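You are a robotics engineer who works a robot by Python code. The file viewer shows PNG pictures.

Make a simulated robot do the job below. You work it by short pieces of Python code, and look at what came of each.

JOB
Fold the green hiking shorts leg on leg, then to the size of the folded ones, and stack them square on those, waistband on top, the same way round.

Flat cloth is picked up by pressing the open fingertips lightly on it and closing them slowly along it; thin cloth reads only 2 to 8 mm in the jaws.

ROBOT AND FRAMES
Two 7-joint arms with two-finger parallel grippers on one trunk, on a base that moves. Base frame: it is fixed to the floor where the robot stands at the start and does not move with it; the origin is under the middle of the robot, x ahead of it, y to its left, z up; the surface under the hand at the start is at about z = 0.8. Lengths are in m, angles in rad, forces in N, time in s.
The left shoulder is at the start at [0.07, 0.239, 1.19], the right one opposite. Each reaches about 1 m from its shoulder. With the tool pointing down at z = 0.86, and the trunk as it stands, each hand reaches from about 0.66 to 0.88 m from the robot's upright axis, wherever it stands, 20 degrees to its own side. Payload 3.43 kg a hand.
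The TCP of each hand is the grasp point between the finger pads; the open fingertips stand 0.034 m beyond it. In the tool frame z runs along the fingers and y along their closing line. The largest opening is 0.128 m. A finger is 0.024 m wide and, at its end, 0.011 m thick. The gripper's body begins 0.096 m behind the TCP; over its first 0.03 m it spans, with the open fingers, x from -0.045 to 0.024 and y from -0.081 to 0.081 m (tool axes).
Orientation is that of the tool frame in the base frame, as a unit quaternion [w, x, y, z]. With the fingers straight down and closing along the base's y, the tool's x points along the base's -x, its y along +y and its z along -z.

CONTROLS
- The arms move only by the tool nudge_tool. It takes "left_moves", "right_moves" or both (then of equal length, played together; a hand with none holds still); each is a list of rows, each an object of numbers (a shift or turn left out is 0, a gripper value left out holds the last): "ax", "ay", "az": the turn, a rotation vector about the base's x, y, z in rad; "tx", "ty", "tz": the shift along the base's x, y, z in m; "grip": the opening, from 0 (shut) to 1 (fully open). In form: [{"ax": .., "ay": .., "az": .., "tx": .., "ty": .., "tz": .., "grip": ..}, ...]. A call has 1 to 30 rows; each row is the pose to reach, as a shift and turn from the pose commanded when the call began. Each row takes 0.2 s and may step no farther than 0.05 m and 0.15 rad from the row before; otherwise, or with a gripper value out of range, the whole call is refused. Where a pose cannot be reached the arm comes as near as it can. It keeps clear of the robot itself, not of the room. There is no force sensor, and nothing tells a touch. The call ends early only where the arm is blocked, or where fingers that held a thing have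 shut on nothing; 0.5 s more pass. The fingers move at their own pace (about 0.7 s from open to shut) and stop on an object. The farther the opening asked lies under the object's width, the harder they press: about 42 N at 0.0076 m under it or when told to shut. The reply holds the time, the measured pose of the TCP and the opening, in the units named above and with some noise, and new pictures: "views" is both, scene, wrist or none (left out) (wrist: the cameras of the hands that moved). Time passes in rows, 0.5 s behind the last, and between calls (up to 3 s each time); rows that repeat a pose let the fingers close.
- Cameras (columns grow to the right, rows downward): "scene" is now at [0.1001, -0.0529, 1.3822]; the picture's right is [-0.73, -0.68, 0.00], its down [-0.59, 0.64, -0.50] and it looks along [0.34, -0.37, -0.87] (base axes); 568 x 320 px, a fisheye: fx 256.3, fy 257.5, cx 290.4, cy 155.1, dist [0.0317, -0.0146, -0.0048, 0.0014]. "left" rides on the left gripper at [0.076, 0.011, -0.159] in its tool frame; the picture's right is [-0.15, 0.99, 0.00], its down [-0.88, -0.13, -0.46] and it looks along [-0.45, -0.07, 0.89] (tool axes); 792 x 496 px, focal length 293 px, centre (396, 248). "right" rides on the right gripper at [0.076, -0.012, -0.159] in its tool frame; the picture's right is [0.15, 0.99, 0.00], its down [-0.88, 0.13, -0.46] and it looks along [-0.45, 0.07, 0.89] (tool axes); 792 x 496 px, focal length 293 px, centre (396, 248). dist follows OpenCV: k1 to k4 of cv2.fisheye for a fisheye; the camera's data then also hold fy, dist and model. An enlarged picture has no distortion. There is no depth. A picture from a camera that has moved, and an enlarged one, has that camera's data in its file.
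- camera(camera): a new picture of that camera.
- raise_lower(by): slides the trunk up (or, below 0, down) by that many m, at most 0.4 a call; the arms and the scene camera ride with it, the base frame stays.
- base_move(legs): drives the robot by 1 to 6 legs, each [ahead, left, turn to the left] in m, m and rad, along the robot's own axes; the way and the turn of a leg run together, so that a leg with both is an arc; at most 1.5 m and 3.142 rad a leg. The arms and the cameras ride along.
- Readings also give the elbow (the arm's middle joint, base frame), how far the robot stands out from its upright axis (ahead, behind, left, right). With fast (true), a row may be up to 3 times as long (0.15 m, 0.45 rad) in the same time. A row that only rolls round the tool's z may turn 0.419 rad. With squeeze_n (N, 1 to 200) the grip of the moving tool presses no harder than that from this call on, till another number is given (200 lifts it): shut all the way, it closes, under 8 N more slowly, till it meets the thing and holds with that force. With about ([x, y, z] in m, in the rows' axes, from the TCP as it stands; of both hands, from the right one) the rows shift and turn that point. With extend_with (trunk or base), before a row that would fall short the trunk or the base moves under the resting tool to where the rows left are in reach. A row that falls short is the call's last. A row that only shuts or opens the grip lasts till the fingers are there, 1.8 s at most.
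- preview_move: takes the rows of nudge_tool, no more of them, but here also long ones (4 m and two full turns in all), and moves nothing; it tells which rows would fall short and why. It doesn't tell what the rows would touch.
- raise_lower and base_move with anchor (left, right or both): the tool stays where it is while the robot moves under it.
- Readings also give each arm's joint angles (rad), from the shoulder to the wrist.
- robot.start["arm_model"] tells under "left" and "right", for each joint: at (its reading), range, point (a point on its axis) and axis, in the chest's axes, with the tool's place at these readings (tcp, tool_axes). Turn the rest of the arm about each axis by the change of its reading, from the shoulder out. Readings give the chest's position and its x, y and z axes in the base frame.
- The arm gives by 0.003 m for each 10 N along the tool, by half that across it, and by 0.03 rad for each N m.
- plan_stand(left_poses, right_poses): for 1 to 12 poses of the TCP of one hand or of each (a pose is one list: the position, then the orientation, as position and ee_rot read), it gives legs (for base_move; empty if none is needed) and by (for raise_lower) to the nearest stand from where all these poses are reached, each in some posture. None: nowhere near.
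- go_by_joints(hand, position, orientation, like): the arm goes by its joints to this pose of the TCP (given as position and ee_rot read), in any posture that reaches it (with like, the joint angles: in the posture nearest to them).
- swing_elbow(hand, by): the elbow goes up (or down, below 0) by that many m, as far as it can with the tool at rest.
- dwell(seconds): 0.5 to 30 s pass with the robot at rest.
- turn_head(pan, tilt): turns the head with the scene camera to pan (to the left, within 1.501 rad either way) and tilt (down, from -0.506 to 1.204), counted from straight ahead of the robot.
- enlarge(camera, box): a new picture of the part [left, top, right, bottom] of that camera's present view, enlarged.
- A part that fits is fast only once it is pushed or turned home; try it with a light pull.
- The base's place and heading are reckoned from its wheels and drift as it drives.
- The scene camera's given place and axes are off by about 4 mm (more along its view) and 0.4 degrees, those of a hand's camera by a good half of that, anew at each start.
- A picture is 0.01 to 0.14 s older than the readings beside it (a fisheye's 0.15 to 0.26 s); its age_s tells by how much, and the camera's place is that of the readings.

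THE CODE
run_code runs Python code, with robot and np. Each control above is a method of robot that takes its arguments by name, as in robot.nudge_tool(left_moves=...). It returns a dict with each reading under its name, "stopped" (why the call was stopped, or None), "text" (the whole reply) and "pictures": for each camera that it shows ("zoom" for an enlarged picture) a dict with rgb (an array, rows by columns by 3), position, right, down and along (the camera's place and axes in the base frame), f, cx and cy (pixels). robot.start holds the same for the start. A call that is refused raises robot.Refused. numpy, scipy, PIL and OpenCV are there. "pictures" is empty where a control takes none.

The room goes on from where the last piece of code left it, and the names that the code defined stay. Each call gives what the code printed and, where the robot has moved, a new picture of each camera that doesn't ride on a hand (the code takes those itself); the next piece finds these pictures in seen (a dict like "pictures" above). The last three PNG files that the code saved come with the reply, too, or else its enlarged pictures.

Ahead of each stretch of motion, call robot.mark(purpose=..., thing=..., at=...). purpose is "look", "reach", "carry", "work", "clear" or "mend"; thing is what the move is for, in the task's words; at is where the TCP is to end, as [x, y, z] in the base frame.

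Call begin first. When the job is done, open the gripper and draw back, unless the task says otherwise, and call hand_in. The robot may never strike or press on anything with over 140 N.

Request:
begin()

```text
The code runs in /workdir/runs/start0.
time: 0.0
left_position: [0.5825, -0.1113, 1.0762]
left_ee_rot: [-0.001, -0.002, 1.0, 0.0]
left_opening: 0.128
left_joint angles: [1.705, 0.014, -1.415, 1.405, 1.679, -1.744, 1.414]
left_elbow: [0.494, 0.213, 1.252]
right_position: [0.307, -0.4666, 1.081]
right_ee_rot: [0.0, 0.0, 1.0, 0.0]
right_opening: 0.128
right_joint angles: [0.794, 1.794, -0.449, 2.402, -1.203, 1.689, -2.423]
right_elbow: [0.033, -0.66, 1.268]
trunk travel left (down, up): [-0.67, 0.27]
robot x, y, heading: [0.0003, -0.0004, 0.003]
stands out: [0.63, 0.3, 0.3, 0.74]
chest position: [0.0036, -0.0027, 1.1895]
chest axes: [[1.0, 0.0, -0.0031], [0.0, 1.0, 0.0023], [0.0031, -0.0023, 1.0]]
head pan, tilt: [-0.824, 1.042]
at 0 s; pictures: scene
```

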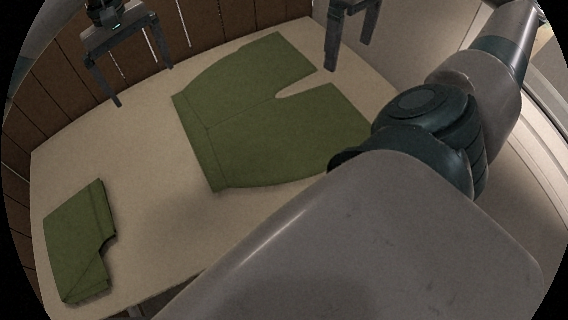

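```python
from PIL import Image
import json
print({k:(v if k not in('pictures','arm_model','text') else '...') for k,v in robot.start.items()})
print(robot.start['arm_model'])
P={}
for c in ['scene','left','right']:
    r=robot.camera(camera=c)
    p=r['pictures'][c]; P[c]=p
    print(c,{k:v for k,v in p.items() if k!='rgb'})
    im=Image.fromarray(p['rgb'])
    if c=='scene': im=im.resize((im.width*3,im.height*3),Image.LANCZOS)
    im.save(f'{c}0.png')
```

```text
{'stopped': None, 'text': '...', 'time': 0.0, 'left_position': [0.5825, -0.1113, 1.0762], 'left_ee_rot': [-0.001, -0.002, 1.0, 0.0], 'left_opening': 0.128, 'left_joint angles': [1.705, 0.014, -1.415, 1.405, 1.679, -1.744, 1.414], 'left_elbow': [0.494, 0.213, 1.252], 'right_position': [0.307, -0.4666, 1.081], 'right_ee_rot': [0.0, 0.0, 1.0, 0.0], 'right_opening': 0.128, 'right_joint angles': [0.794, 1.794, -0.449, 2.402, -1.203, 1.689, -2.423], 'right_elbow': [0.033, -0.66, 1.268], 'trunk travel left (down, up)': [-0.67, 0.27], 'robot x, y, heading': [0.0003, -0.0004, 0.003], 'stands out': [0.63, 0.3, 0.3, 0.74], 'chest position': [0.0036, -0.0027, 1.1895], 'chest axes': [[1.0, 0.0, -0.0031], [0.0, 1.0, 0.0023], [0.0031, -0.0023, 1.0]], 'head pan, tilt': [-0.824, 1.042], 'pictures': '...', 'arm_model': '...'}
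{'left': {'at': [1.70536, 0.01361, -1.41581, 1.40429, 1.67901, -1.74446, 1.41441], 'range': [[-1.15192, 2.96706], [-0.40143, 2.56563], [-2.56563, 2.56563], [0.03491, 2.51327], [-2.86234, 2.86234], [-2.00713, 2.00713], [-3.00197, 3.00197]], 'point': [[0.0664, 0.166, 0.0002], [0.0664, 0.2422, 0.0], [0.1937, 0.244, 0.0176], [0.4904, 0.2159, 0.0639], [0.5392, 0.1171, 0.0865], [0.575, -0.1053, 0.1272], [0.5752, -0.1056, 0.0722]], 'axis': [[0.0, -1.0, 0.0023], [-0.1371, 0.0023, 0.9906], [-0.9905, -0.0139, -0.1371], [0.1376, -0.1566, -0.978], [-0.1564, 0.9716, -0.1775], [-0.9872, -0.1595, -0.0029], [-0.0036, 0.0043, 1.0]], 'slides': [False, False, False, False, False, False, False], 'tcp': [0.5758, -0.1063, -0.1088], 'tool_axes': [[-1.0, -0.0038, -0.0036], [-0.0038, 1.0, -0.0043], [0.0036, -0.0043, -1.0]]}, 'right': {'at': [0.79378, 1.7942, -0.4489, 2.40105, -1.20288, 1.68896, -2.42217], 'range': [[-1.15192, 2.96706], [-0.40143, 2.56563], [-2.56563, 2.56563], [0.03491, 2.51327], [-2.86234, 2.86234], [-2.00713, 2.00713], [-3.00197, 3.00197]], 'point': [[0.0664, -0.1605, 0.0009], [0.0664, -0.2367, 0.0011], [0.046, -0.362, 0.0213], [0.0289, -0.6574, 0.0798], [0.1282, -0.6106, 0.1045], [0.299, -0.4607, 0.1318], [0.2993, -0.4609, 0.0768]], 'axis': [[0.0, -1.0, 0.0023], [-0.6989, -0.0016, -0.7152], [-0.1585, -0.9748, 0.1571], [-0.325, 0.2018, 0.9239], [0.7461, 0.6551, 0.1193], [-0.6592, 0.752, -0.0068], [0.0056, -0.0041, -1.0]], 'slides': [False, False, False, False, False, False, False], 'tcp': [0.3003, -0.4616, -0.1042], 'tool_axes': [[-1.0, -0.0003, -0.0056], [-0.0003, 1.0, -0.0041], [0.0056, -0.0041, -1.0]]}}
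scene {'position': array([ 0.1001, -0.0529,  1.3822]), 'right': array([-7.342e-01, -6.789e-01,  7.000e-04]), 'down': array([-0.5877,  0.635 , -0.5015]), 'along': array([ 0.34  , -0.3686, -0.8652]), 'f': 256.3, 'cx': 290.4, 'cy': 155.1, 'fy': 257.5, 'dist': array([ 0.0317, -0.0146, -0.0048,  0.0014]), 'model': 'fisheye', 'age_s': 0.198}
left {'position': array([ 0.5066, -0.0993,  1.235 ]), 'right': array([ 1.426e-01,  9.898e-01, -4.000e-04]), 'down': array([ 0.8814, -0.1267,  0.4552]), 'along': array([ 0.4504, -0.0653, -0.8904]), 'f': 293.0, 'cx': 396.0, 'cy': 248.0, 'age_s': 0.072}
right {'position': array([ 0.2307, -0.4784,  1.2403]), 'right': array([-1.470e-01,  9.892e-01, -1.000e-04]), 'down': array([0.8798, 0.1307, 0.457 ]), 'along': array([ 0.4519,  0.067 , -0.8895]), 'f': 293.0, 'cx': 396.0, 'cy': 248.0, 'age_s': 0.09}
at 0 s; pictures: scene0.png, left0.png, right0.png
```

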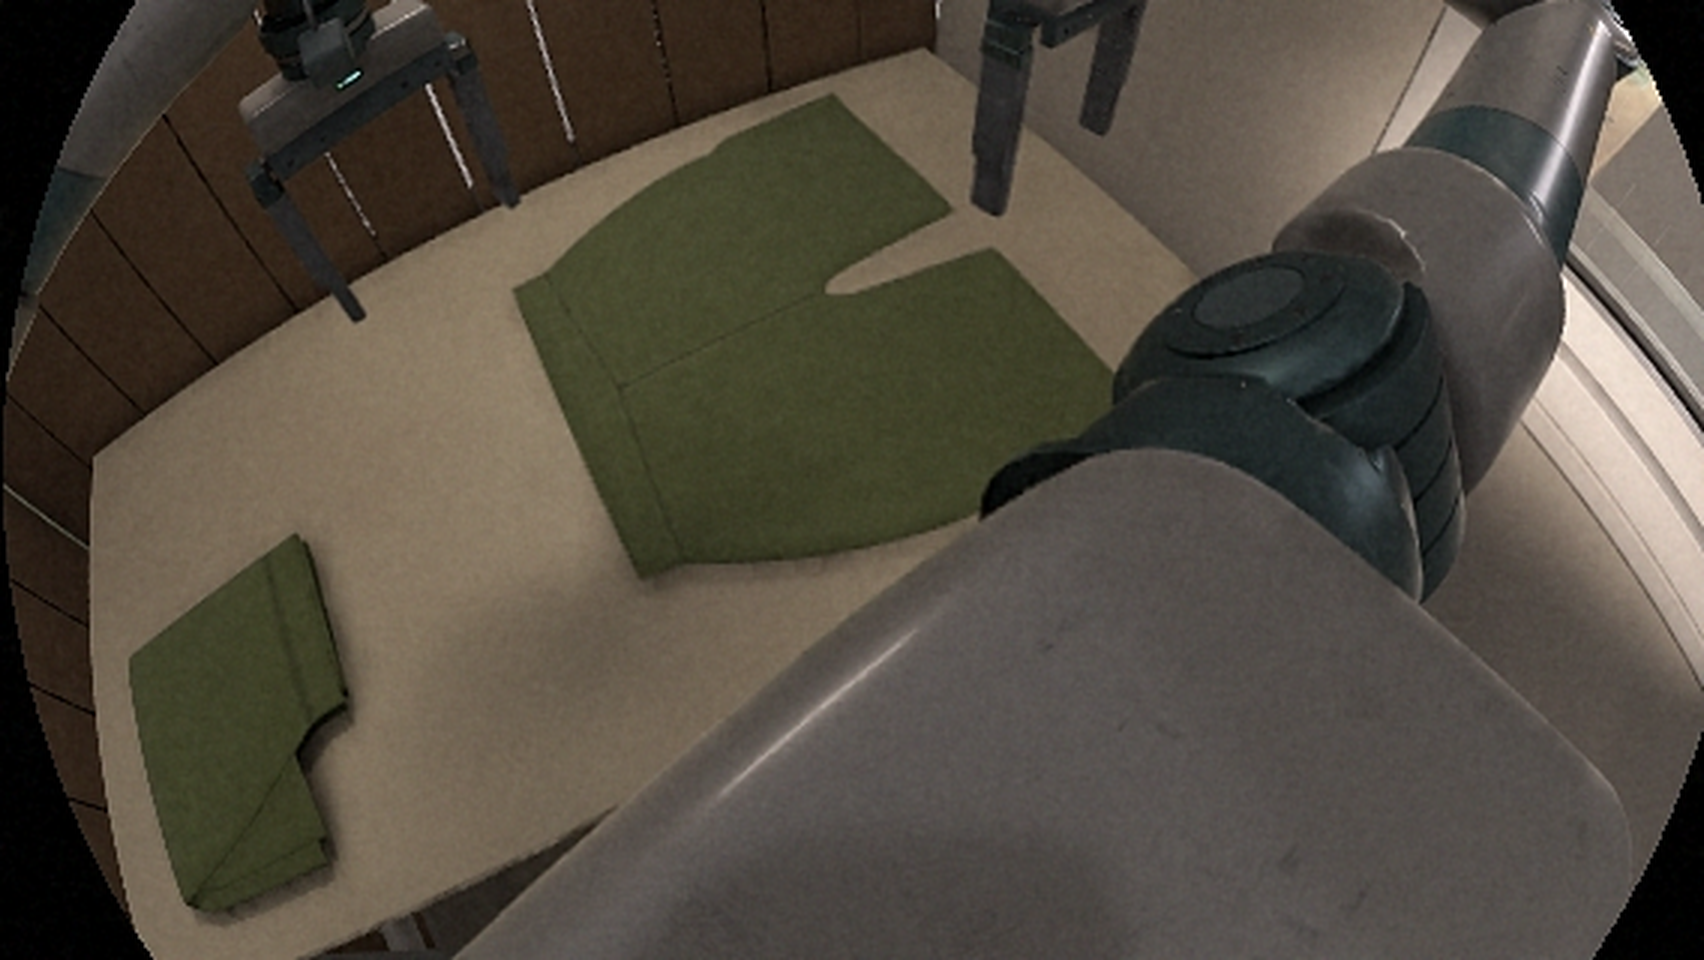

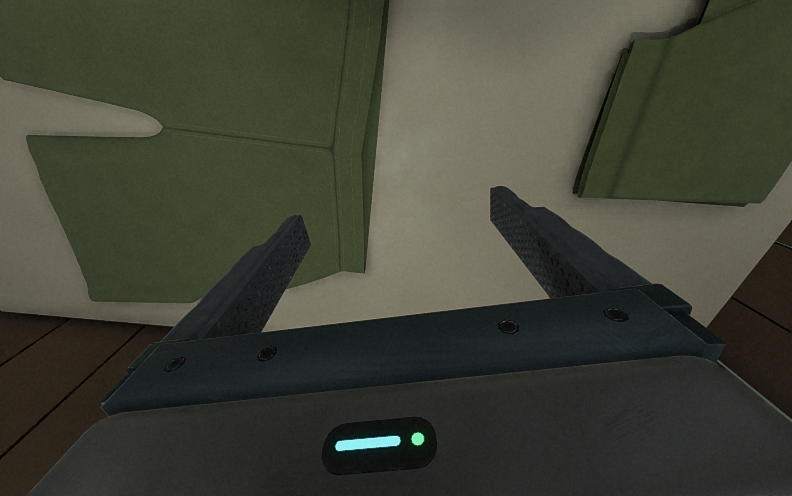

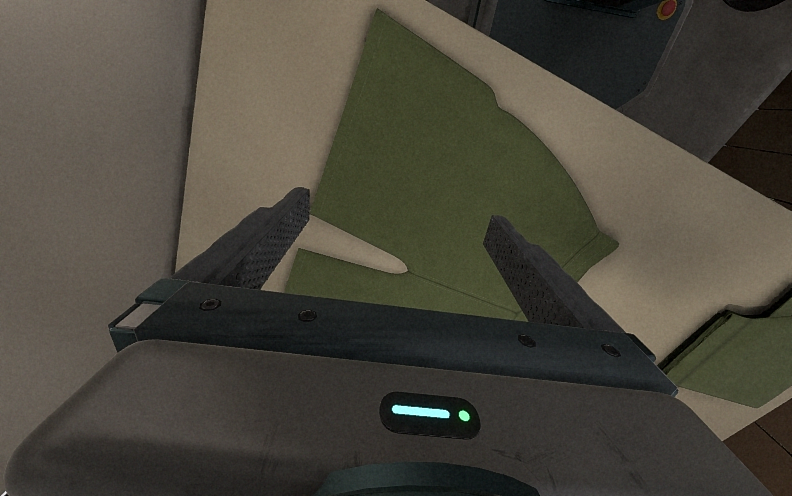

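```python
import cv2
from PIL import ImageDraw
def proj(p,X):
    X=np.asarray(X,float); d=X-p['position']
    x=d@p['right']; y=d@p['down']; z=d@p['along']
    if p.get('model')=='fisheye':
        r=np.hypot(x,y); th=np.arctan2(r,z); k=p['dist']
        td=th*(1+k[0]*th**2+k[1]*th**4+k[2]*th**6+k[3]*th**8)
        s=td/np.maximum(r,1e-9)
        return np.stack([p['f']*x*s+p['cx'],p['fy']*y*s+p['cy']],-1)
    z=np.where(z>1e-3,z,np.nan)
    return np.stack([p['f']*x/z+p['cx'],p['f']*y/z+p['cy']],-1)
def ray(p,u,v):
    if p.get('model')=='fisheye':
        a=(u-p['cx'])/p['f']; b=(v-p['cy'])/p['fy']; td=np.hypot(a,b); k=p['dist']; th=td
        for i in range(30):
            th=th-(th*(1+k[0]*th**2+k[1]*th**4+k[2]*th**6+k[3]*th**8)-td)/(1+3*k[0]*th**2+5*k[1]*th**4+7*k[2]*th**6+9*k[3]*th**8)
        d=np.sin(th)*(a*p['right']+b*p['down'])/td+np.cos(th)*p['along']
    else:
        d=(u-p['cx'])/p['f']*p['right']+(v-p['cy'])/p['f']*p['down']+p['along']
    return d/np.linalg.norm(d)
def hit(p,u,v,z=0.8):
    d=ray(p,u,v); return p['position']+d*(z-p['position'][2])/d[2]
def tri(obs):
    A=np.zeros((3,3));b=np.zeros(3)
    for p,u,v in obs:
        d=ray(p,u,v); M=np.eye(3)-np.outer(d,d); A+=M; b+=M@p['position']
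    X=np.linalg.solve(A,b)
    return X,[np.round(proj(p,X)-[u,v],1) for p,u,v in obs]
def ortho(p,z=0.8,x0=0.0,x1=1.0,y0=-0.85,y1=0.5,res=0.001,grid=True,gain=1.5):
    # up = +x, left=+y
    xs=np.arange(x1,x0,-res); ys=np.arange(y1,y0,-res)
    X,Y=np.meshgrid(xs,ys,indexing='ij')
    uv=proj(p,np.stack([X,Y,np.full_like(X,z)],-1)); uv=np.nan_to_num(uv,nan=-10).astype(np.float32)
    o=cv2.remap(p['rgb'],uv[...,0],uv[...,1],cv2.INTER_CUBIC)
    o=np.clip(o.astype(float)*gain,0,255).astype(np.uint8)
    im=Image.fromarray(o)
    if grid:
        d=ImageDraw.Draw(im,'RGBA')
        for x in np.arange(np.ceil(x0*10)/10,x1,0.1):
            r=(x1-x)/res; d.line([(0,r),(im.width,r)],fill=(255,255,0,70)); d.text((2,r),f'x{x:.1f}',fill=(255,255,0,255))
        for y in np.arange(np.ceil(y0*10)/10,y1,0.1):
            c=(y1-y)/res; d.line([(c,0),(c,im.height)],fill=(255,255,0,70)); d.text((c+2,2),f'y{y:.1f}',fill=(255,255,0,255))
    return im
for c in P: ortho(P[c]).save(f'o_{c}.png')
S,L,R=P['scene'],P['left'],P['right']
print('crotch',tri([(S,826/3,291/3),(L,162,127),(R,408,270)]))
print('far hem in',tri([(S,952/3,209/3),(L,27,136),(R,299,248)]))
print('near hem in',tri([(S,992/3,247/3),(R,311,213)]))
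print('far hem out',tri([(S,833/3,94/3),(L,90,299)]))
print('waist far',tri([(S,513/3,290/3),(L,365,272)]))
print('waist near',tri([(S,643/3,578/3),(R,619,244)]))
print('ref1',tri([(S,297/3,534/3),(L,577,195)]))
print('ref2',tri([(S,129/3,660/3),(L,760,203)]))
```

```text
crotch (array([ 0.49547974, -0.41806443,  0.80505821]), [array([1. , 0.5]), array([ 1.1, -0.4]), array([-0.1,  2.1])])
far hem in (array([ 0.48007704, -0.60488595,  0.80655972]), [array([1.4, 0.3]), array([ 2.1, -0.3]), array([0.3, 2.8])])
near hem in (array([ 0.41329448, -0.58709893,  0.80376521]), [array([0.6, 0.4]), array([0.1, 1.5])])
far hem out (array([ 0.73828962, -0.6705728 ,  0.81931148]), [array([ 0.1, -0.5]), array([ 1.3, -1. ])])
waist far (array([ 0.75640054, -0.1896109 ,  0.81523022]), [array([-0.3,  0.3]), array([-0.9,  0.1])])
waist near (array([ 0.38607708, -0.09157155,  0.8169129 ]), [array([0.1, 0.1]), array([0. , 0.1])])
ref1 (array([0.6636956 , 0.13685767, 0.83296413]), [array([ 0.3, -0. ]), array([0.7, 0.2])])
ref2 (array([0.71004206, 0.38996506, 0.83810094]), [array([0.1, 0. ]), array([0.2, 0.1])])
at 0 s; pictures: o_scene.png, o_left.png, o_right.png
```

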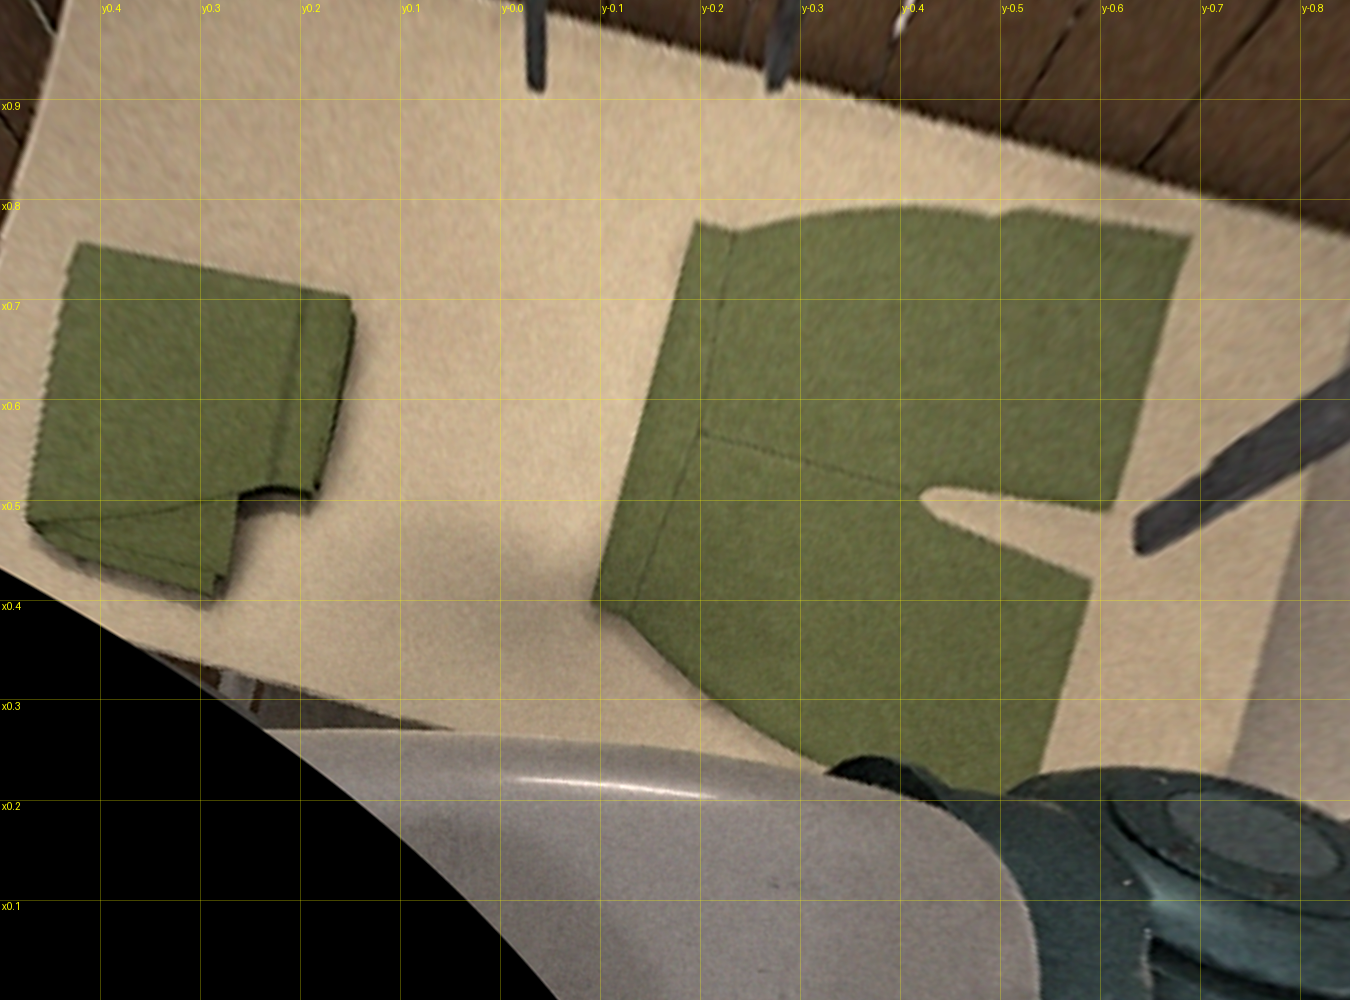

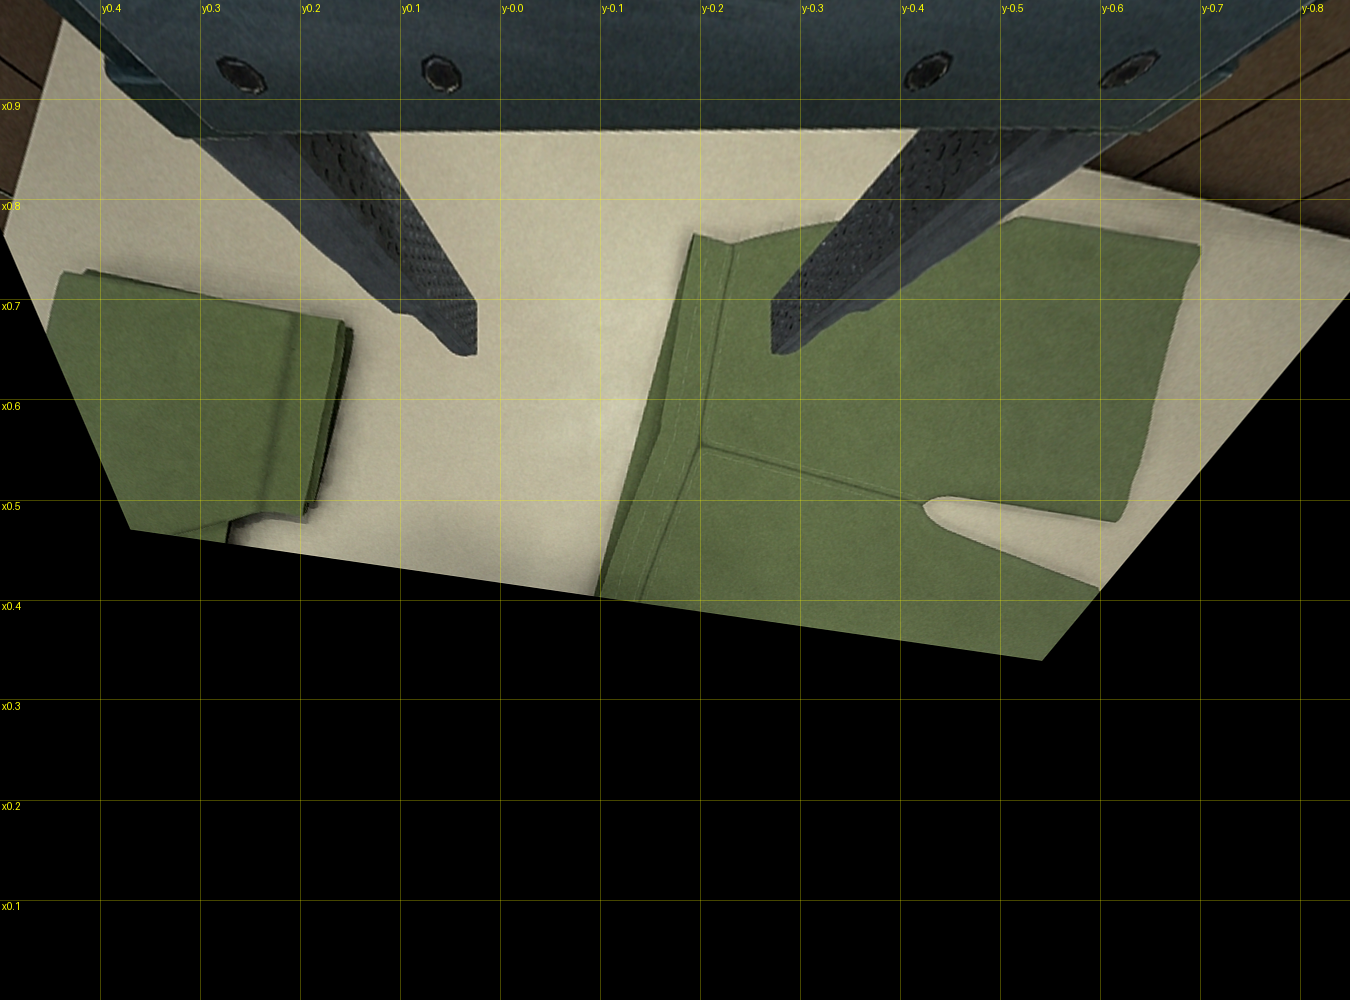

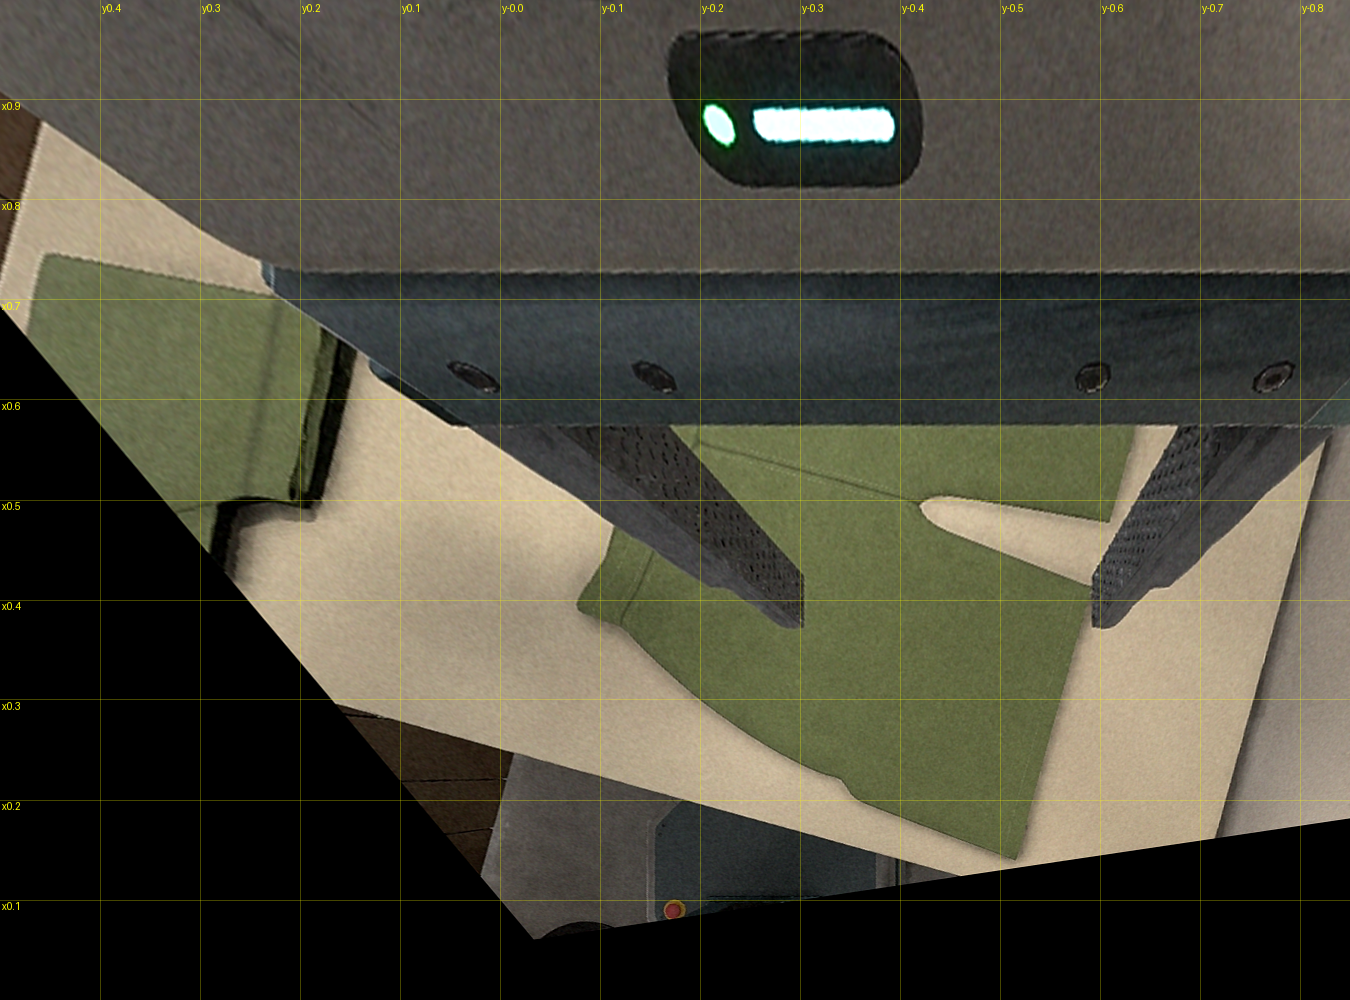

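```python
Z={}
for n,c,b in [('zs','scene',[20,165,140,315]),('zl','left',[550,0,792,220]),('zr','right',[640,280,792,420])]:
    r=robot.enlarge(camera=c,box=b); p=r['pictures']['zoom']; Z[n]=p
    print(p['rgb'].shape,{k:v for k,v in p.items() if k!='rgb'})
    Image.fromarray(np.clip(p['rgb']*1.7,0,255).astype(np.uint8)).save(n+'.png')
```

```text
(568, 568, 3) {'position': array([ 0.1001, -0.0529,  1.3822]), 'right': array([-7.342e-01, -6.789e-01,  7.000e-04]), 'down': array([-0.5877,  0.635 , -0.5015]), 'along': array([ 0.34  , -0.3686, -0.8652]), 'f': 270.3, 'cx': 579.5, 'cy': -11.8, 'age_s': 0.198}
(496, 792, 3) {'position': array([ 0.5066, -0.0993,  1.235 ]), 'right': array([ 1.426e-01,  9.898e-01, -4.000e-04]), 'down': array([ 0.8814, -0.1267,  0.4552]), 'along': array([ 0.4504, -0.0653, -0.8904]), 'f': 660.6, 'cx': -100.8, 'cy': 559.1, 'age_s': 0.072}
(496, 792, 3) {'position': array([ 0.2307, -0.4784,  1.2403]), 'right': array([-1.470e-01,  9.892e-01, -1.000e-04]), 'down': array([0.8798, 0.1307, 0.457 ]), 'along': array([ 0.4519,  0.067 , -0.8895]), 'f': 1038.1, 'cx': -611.0, 'cy': -113.4, 'age_s': 0.09}
at 0 s; pictures: zs.png, zl.png, zr.png
```

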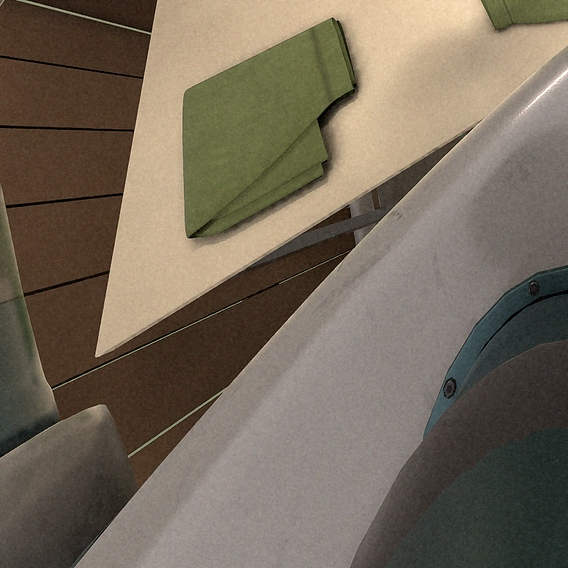

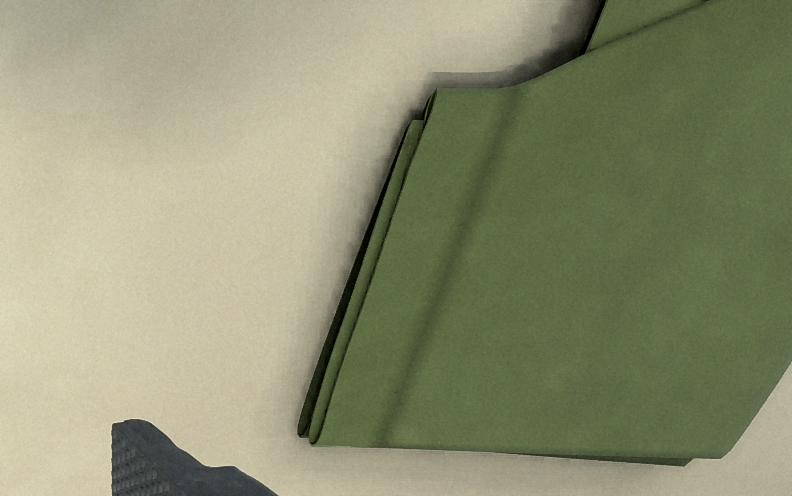

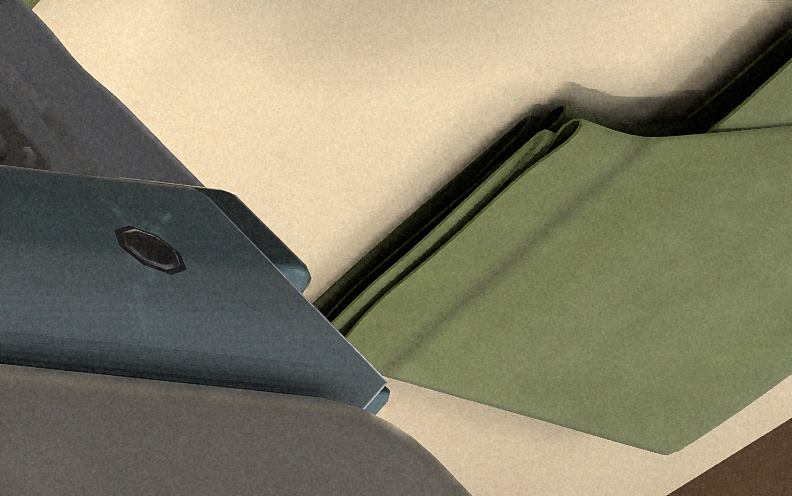

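```python
for n,c,b in [('zs2','scene',[35,215,125,310]),('zs3','scene',[55,170,125,250]),('zl2','left',[560,20,690,110])]:
    r=robot.enlarge(camera=c,box=b); p=r['pictures']['zoom']; Z[n]=p
    print(p['rgb'].shape,{k:v for k,v in p.items() if k!='rgb'})
    im=Image.fromarray(np.clip(p['rgb']*1.9,0,255).astype(np.uint8)); im.resize((im.width*2,im.height*2),Image.LANCZOS).save(n+'.png')
```

```text
(568, 568, 3) {'position': array([ 0.1001, -0.0529,  1.3822]), 'right': array([-7.342e-01, -6.789e-01,  7.000e-04]), 'down': array([-0.5877,  0.635 , -0.5015]), 'along': array([ 0.34  , -0.3686, -0.8652]), 'f': 303.6, 'cx': 650.9, 'cy': -83.2, 'age_s': 0.198}
(568, 568, 3) {'position': array([ 0.1001, -0.0529,  1.3822]), 'right': array([-7.342e-01, -6.789e-01,  7.000e-04]), 'down': array([-0.5877,  0.635 , -0.5015]), 'along': array([ 0.34  , -0.3686, -0.8652]), 'f': 904.0, 'cx': 1240.0, 'cy': 4.8, 'age_s': 0.198}
(496, 792, 3) {'position': array([ 0.5066, -0.0993,  1.235 ]), 'right': array([ 1.426e-01,  9.898e-01, -4.000e-04]), 'down': array([ 0.8814, -0.1267,  0.4552]), 'along': array([ 0.4504, -0.0653, -0.8904]), 'f': 1614.8, 'cx': -866.0, 'cy': 1256.5, 'age_s': 0.072}
at 0 s; pictures: zs2.png, zs3.png, zl2.png
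```

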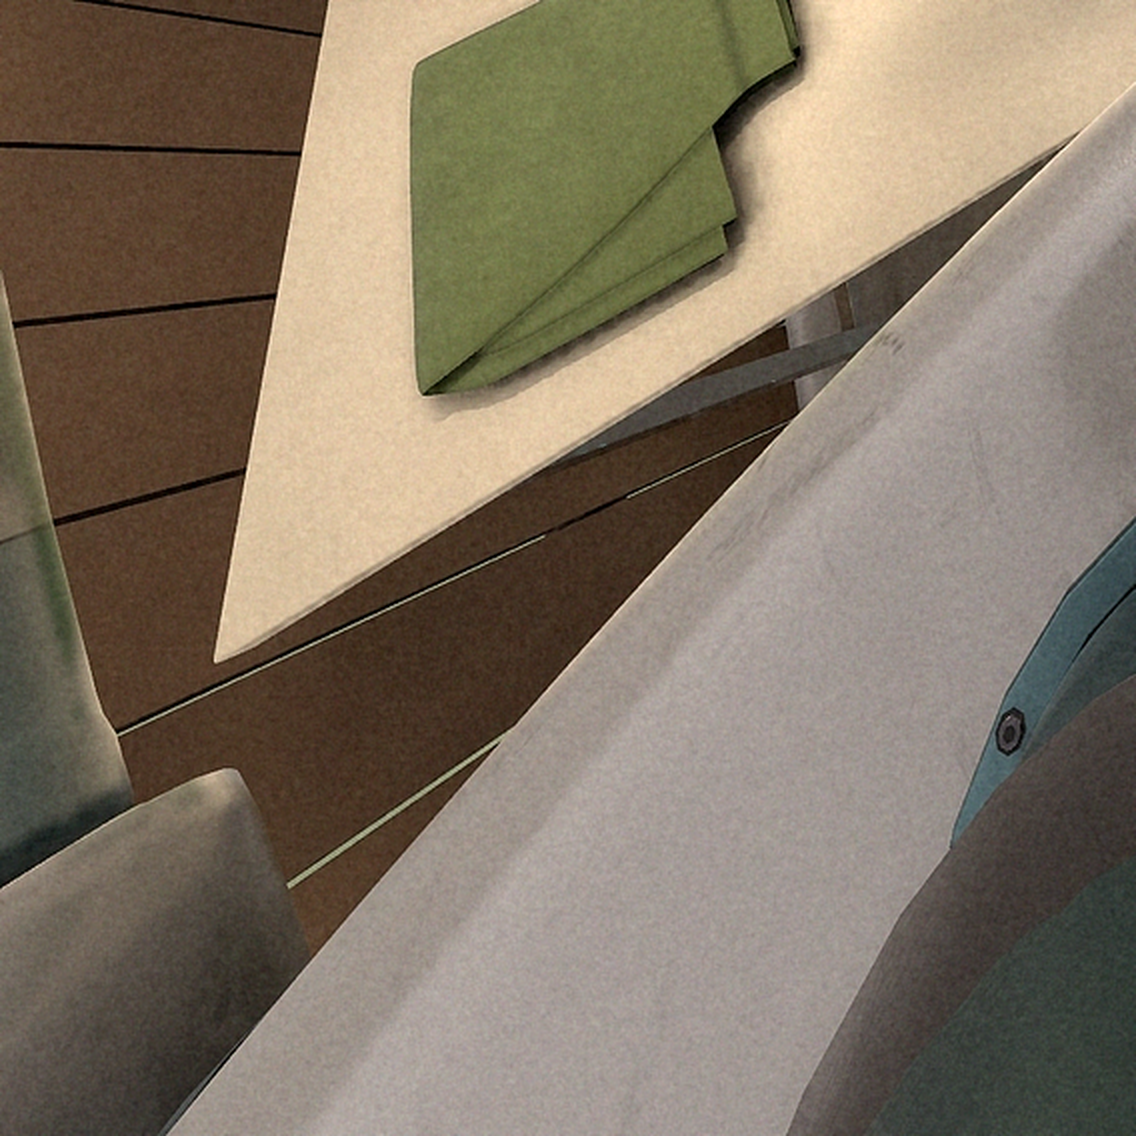

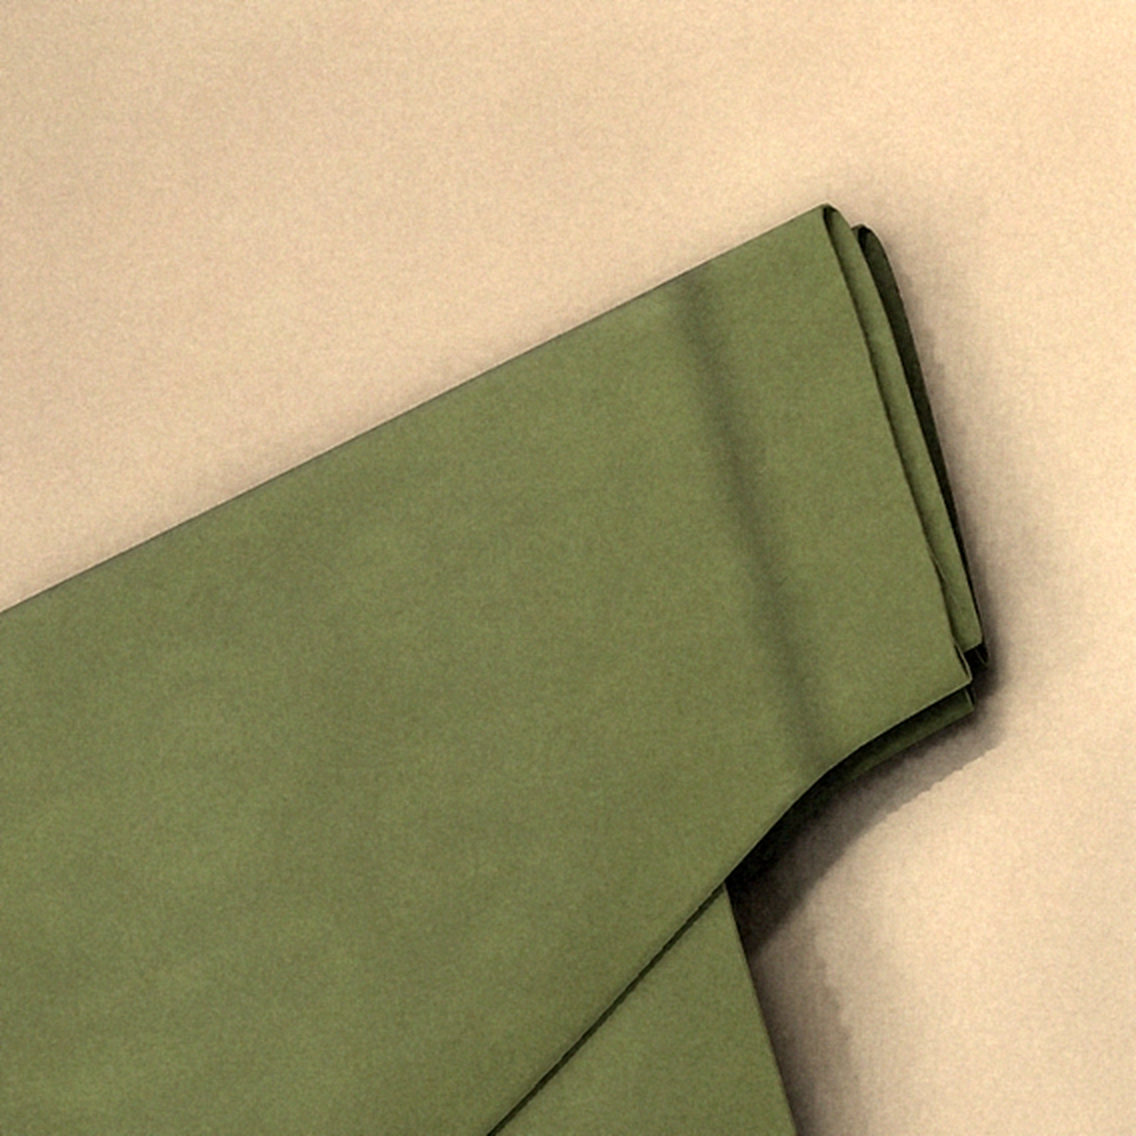

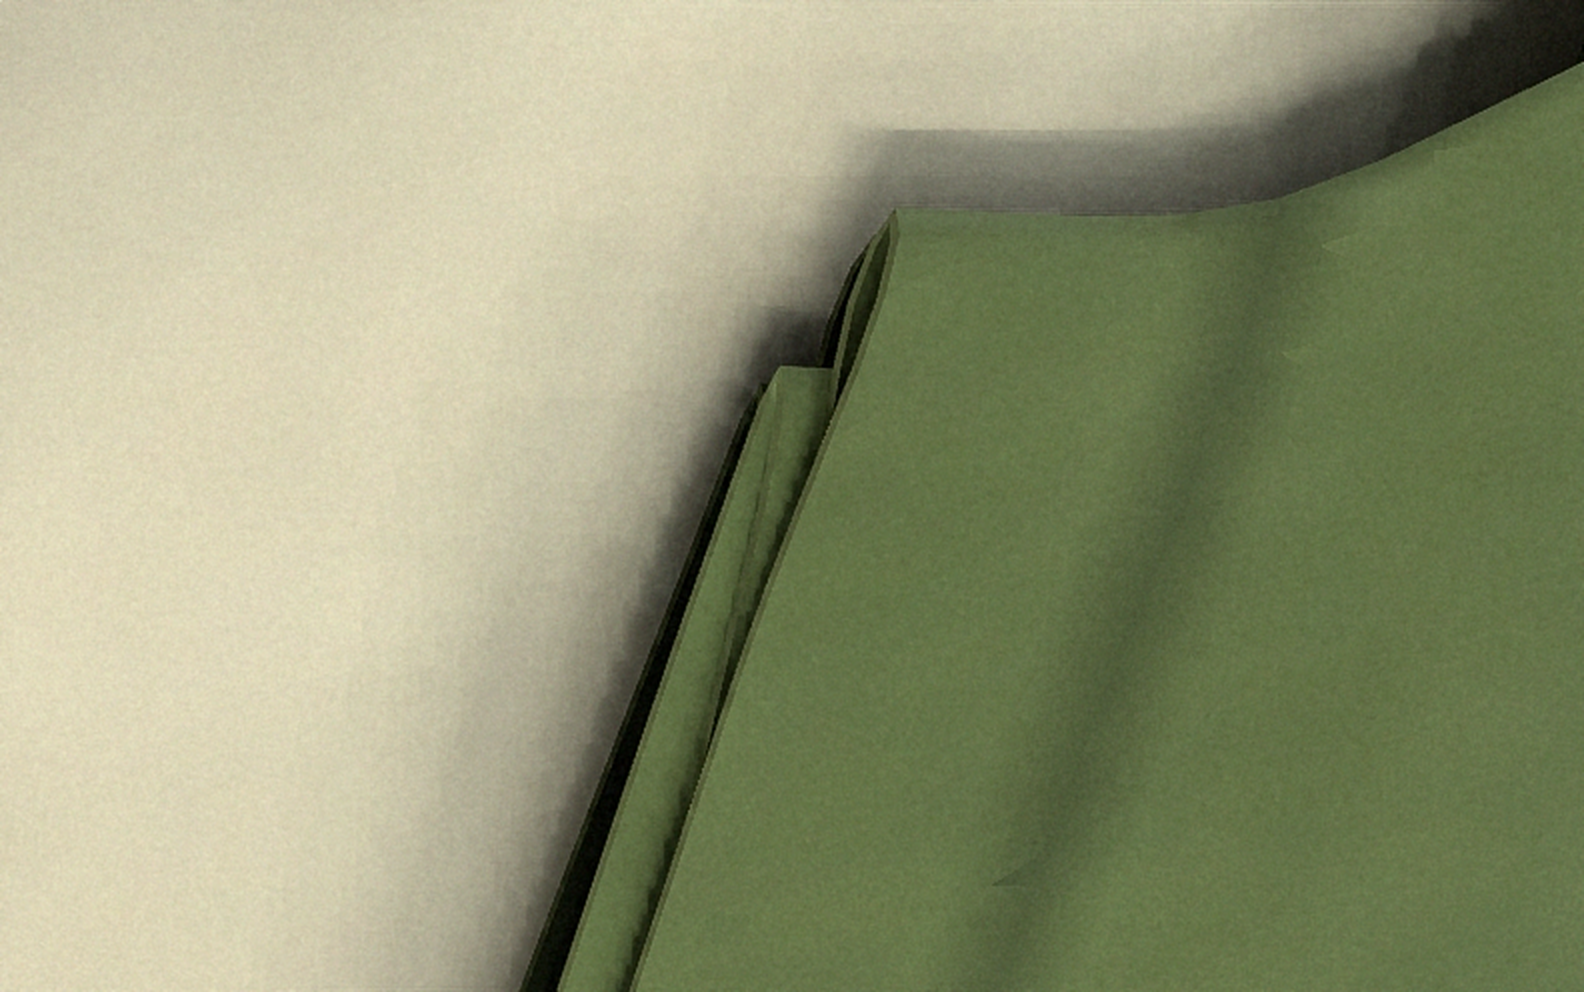

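```python
for n,c,b in [('zw','scene',[250,0,400,110]),('zw2','scene',[430,0,568,200]),('zw3','right',[380,0,792,260])]:
    r=robot.enlarge(camera=c,box=b); p=r['pictures']['zoom']; Z[n]=p
    print(p['rgb'].shape,{k:v for k,v in p.items() if k in('f','cx','cy')})
    im=Image.fromarray(np.clip(p['rgb']*1.6,0,255).astype(np.uint8)); im.resize((im.width*2,im.height*2),Image.LANCZOS).save(n+'.png')
print(hit(S,937/3,30/3,0.0), hit(S,925/3,47/3,0.8))
```

```text
(568, 568, 3) {'f': 814.4, 'cx': 145.9, 'cy': 653.3}
(568, 568, 3) {'f': 232.3, 'cx': 69.6, 'cy': 498.0}
(496, 792, 3) {'f': 559.0, 'cx': 36.6, 'cy': 473.1}
[ 1.70279322 -2.13950628  0.        ] [ 0.75251074 -0.87589342  0.8       ]
at 0 s; pictures: zw.png, zw2.png, zw3.png
```

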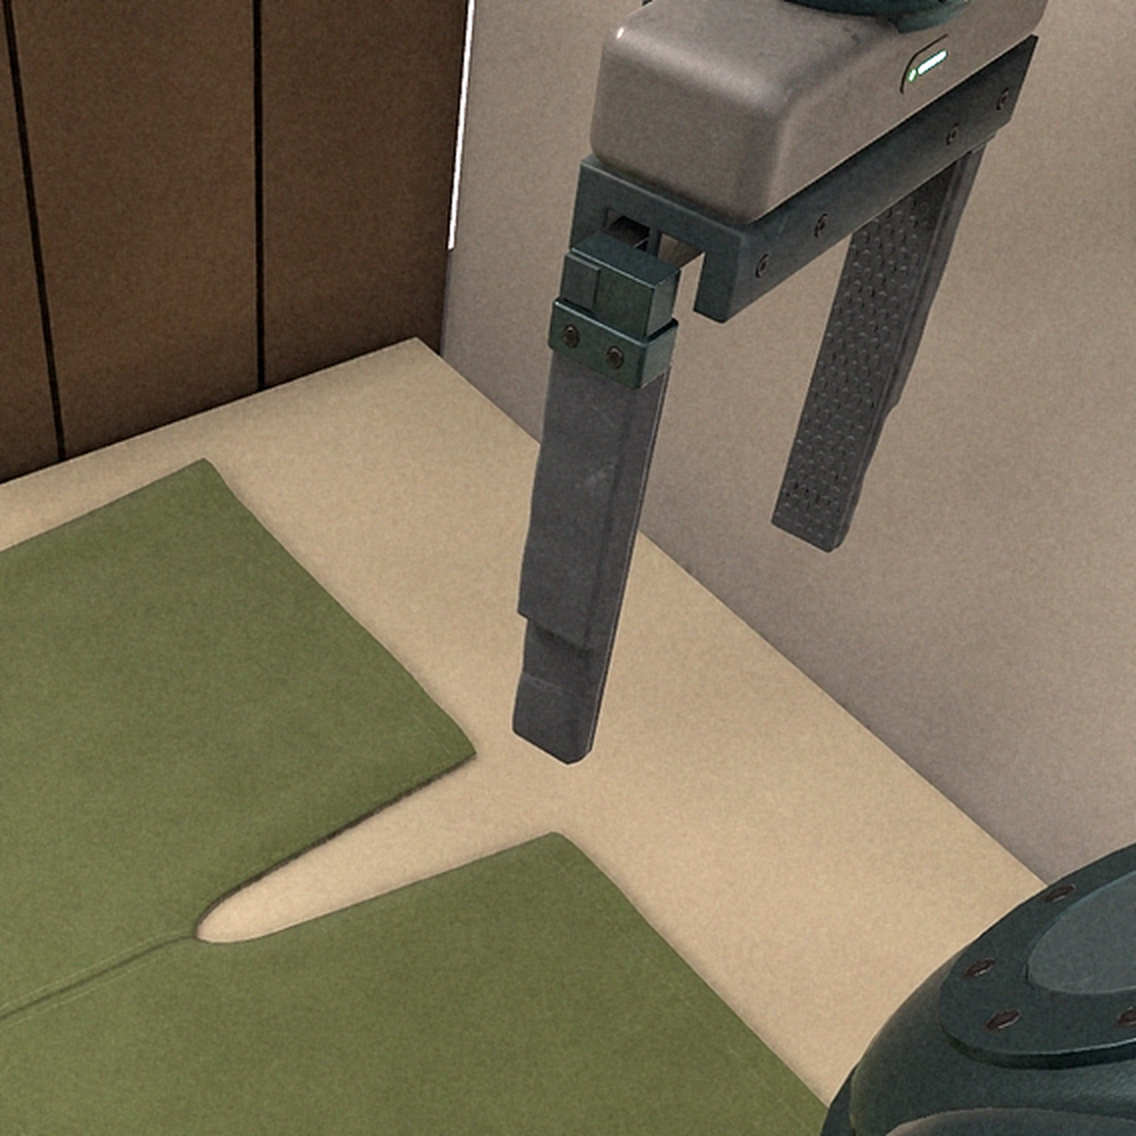

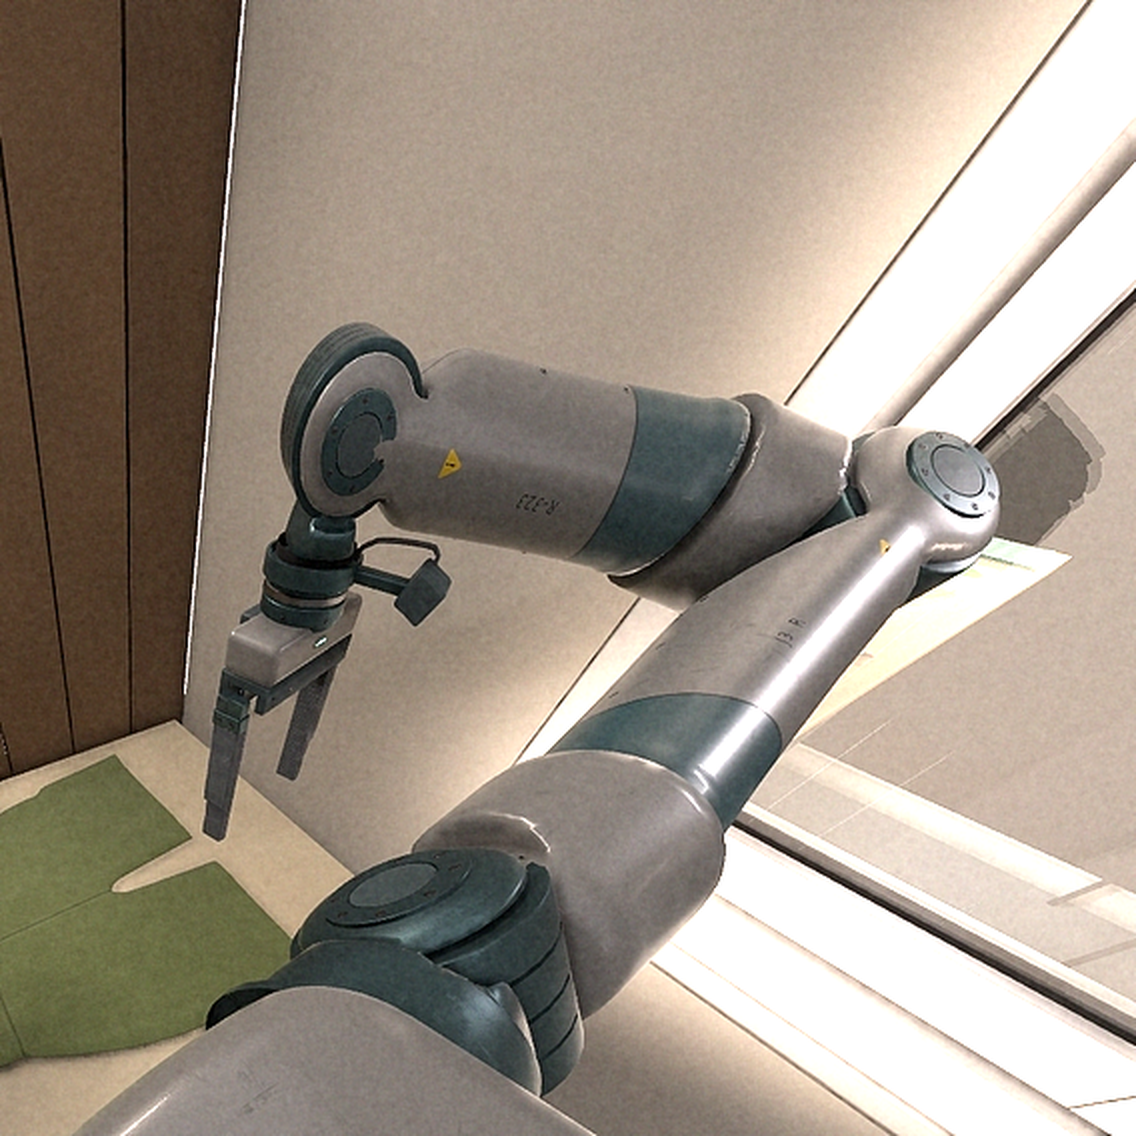

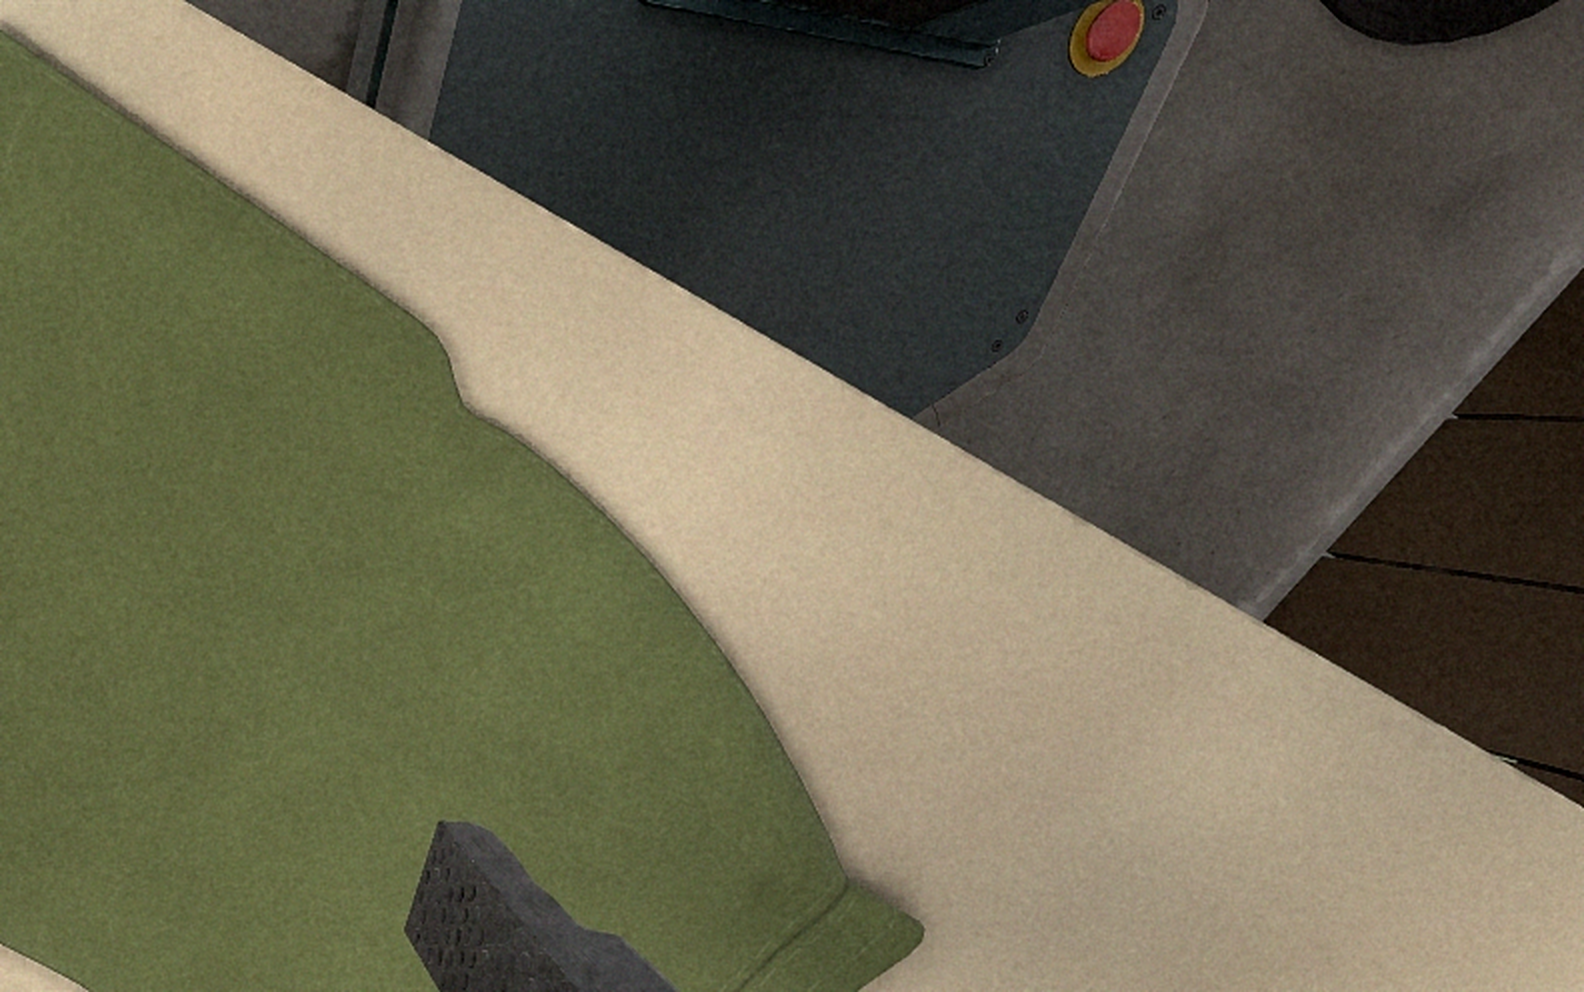

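```python
def zoom(n,c,b,gain=1.7,sc=1.5):
    r=robot.enlarge(camera=c,box=b); p=r['pictures']['zoom']; Z[n]=p
    im=Image.fromarray(np.clip(p['rgb']*gain,0,255).astype(np.uint8)); im.resize((int(im.width*sc),int(im.height*sc)),Image.LANCZOS).save(n+'.png')
    return p
zoom('a1','left',[300,200,430,290],sc=2);zoom('a2','left',[0,110,220,330],sc=2);zoom('a3','scene',[155,75,255,205],sc=2)
```

```text
at 0 s; pictures: a1.png, a2.png, a3.png
```

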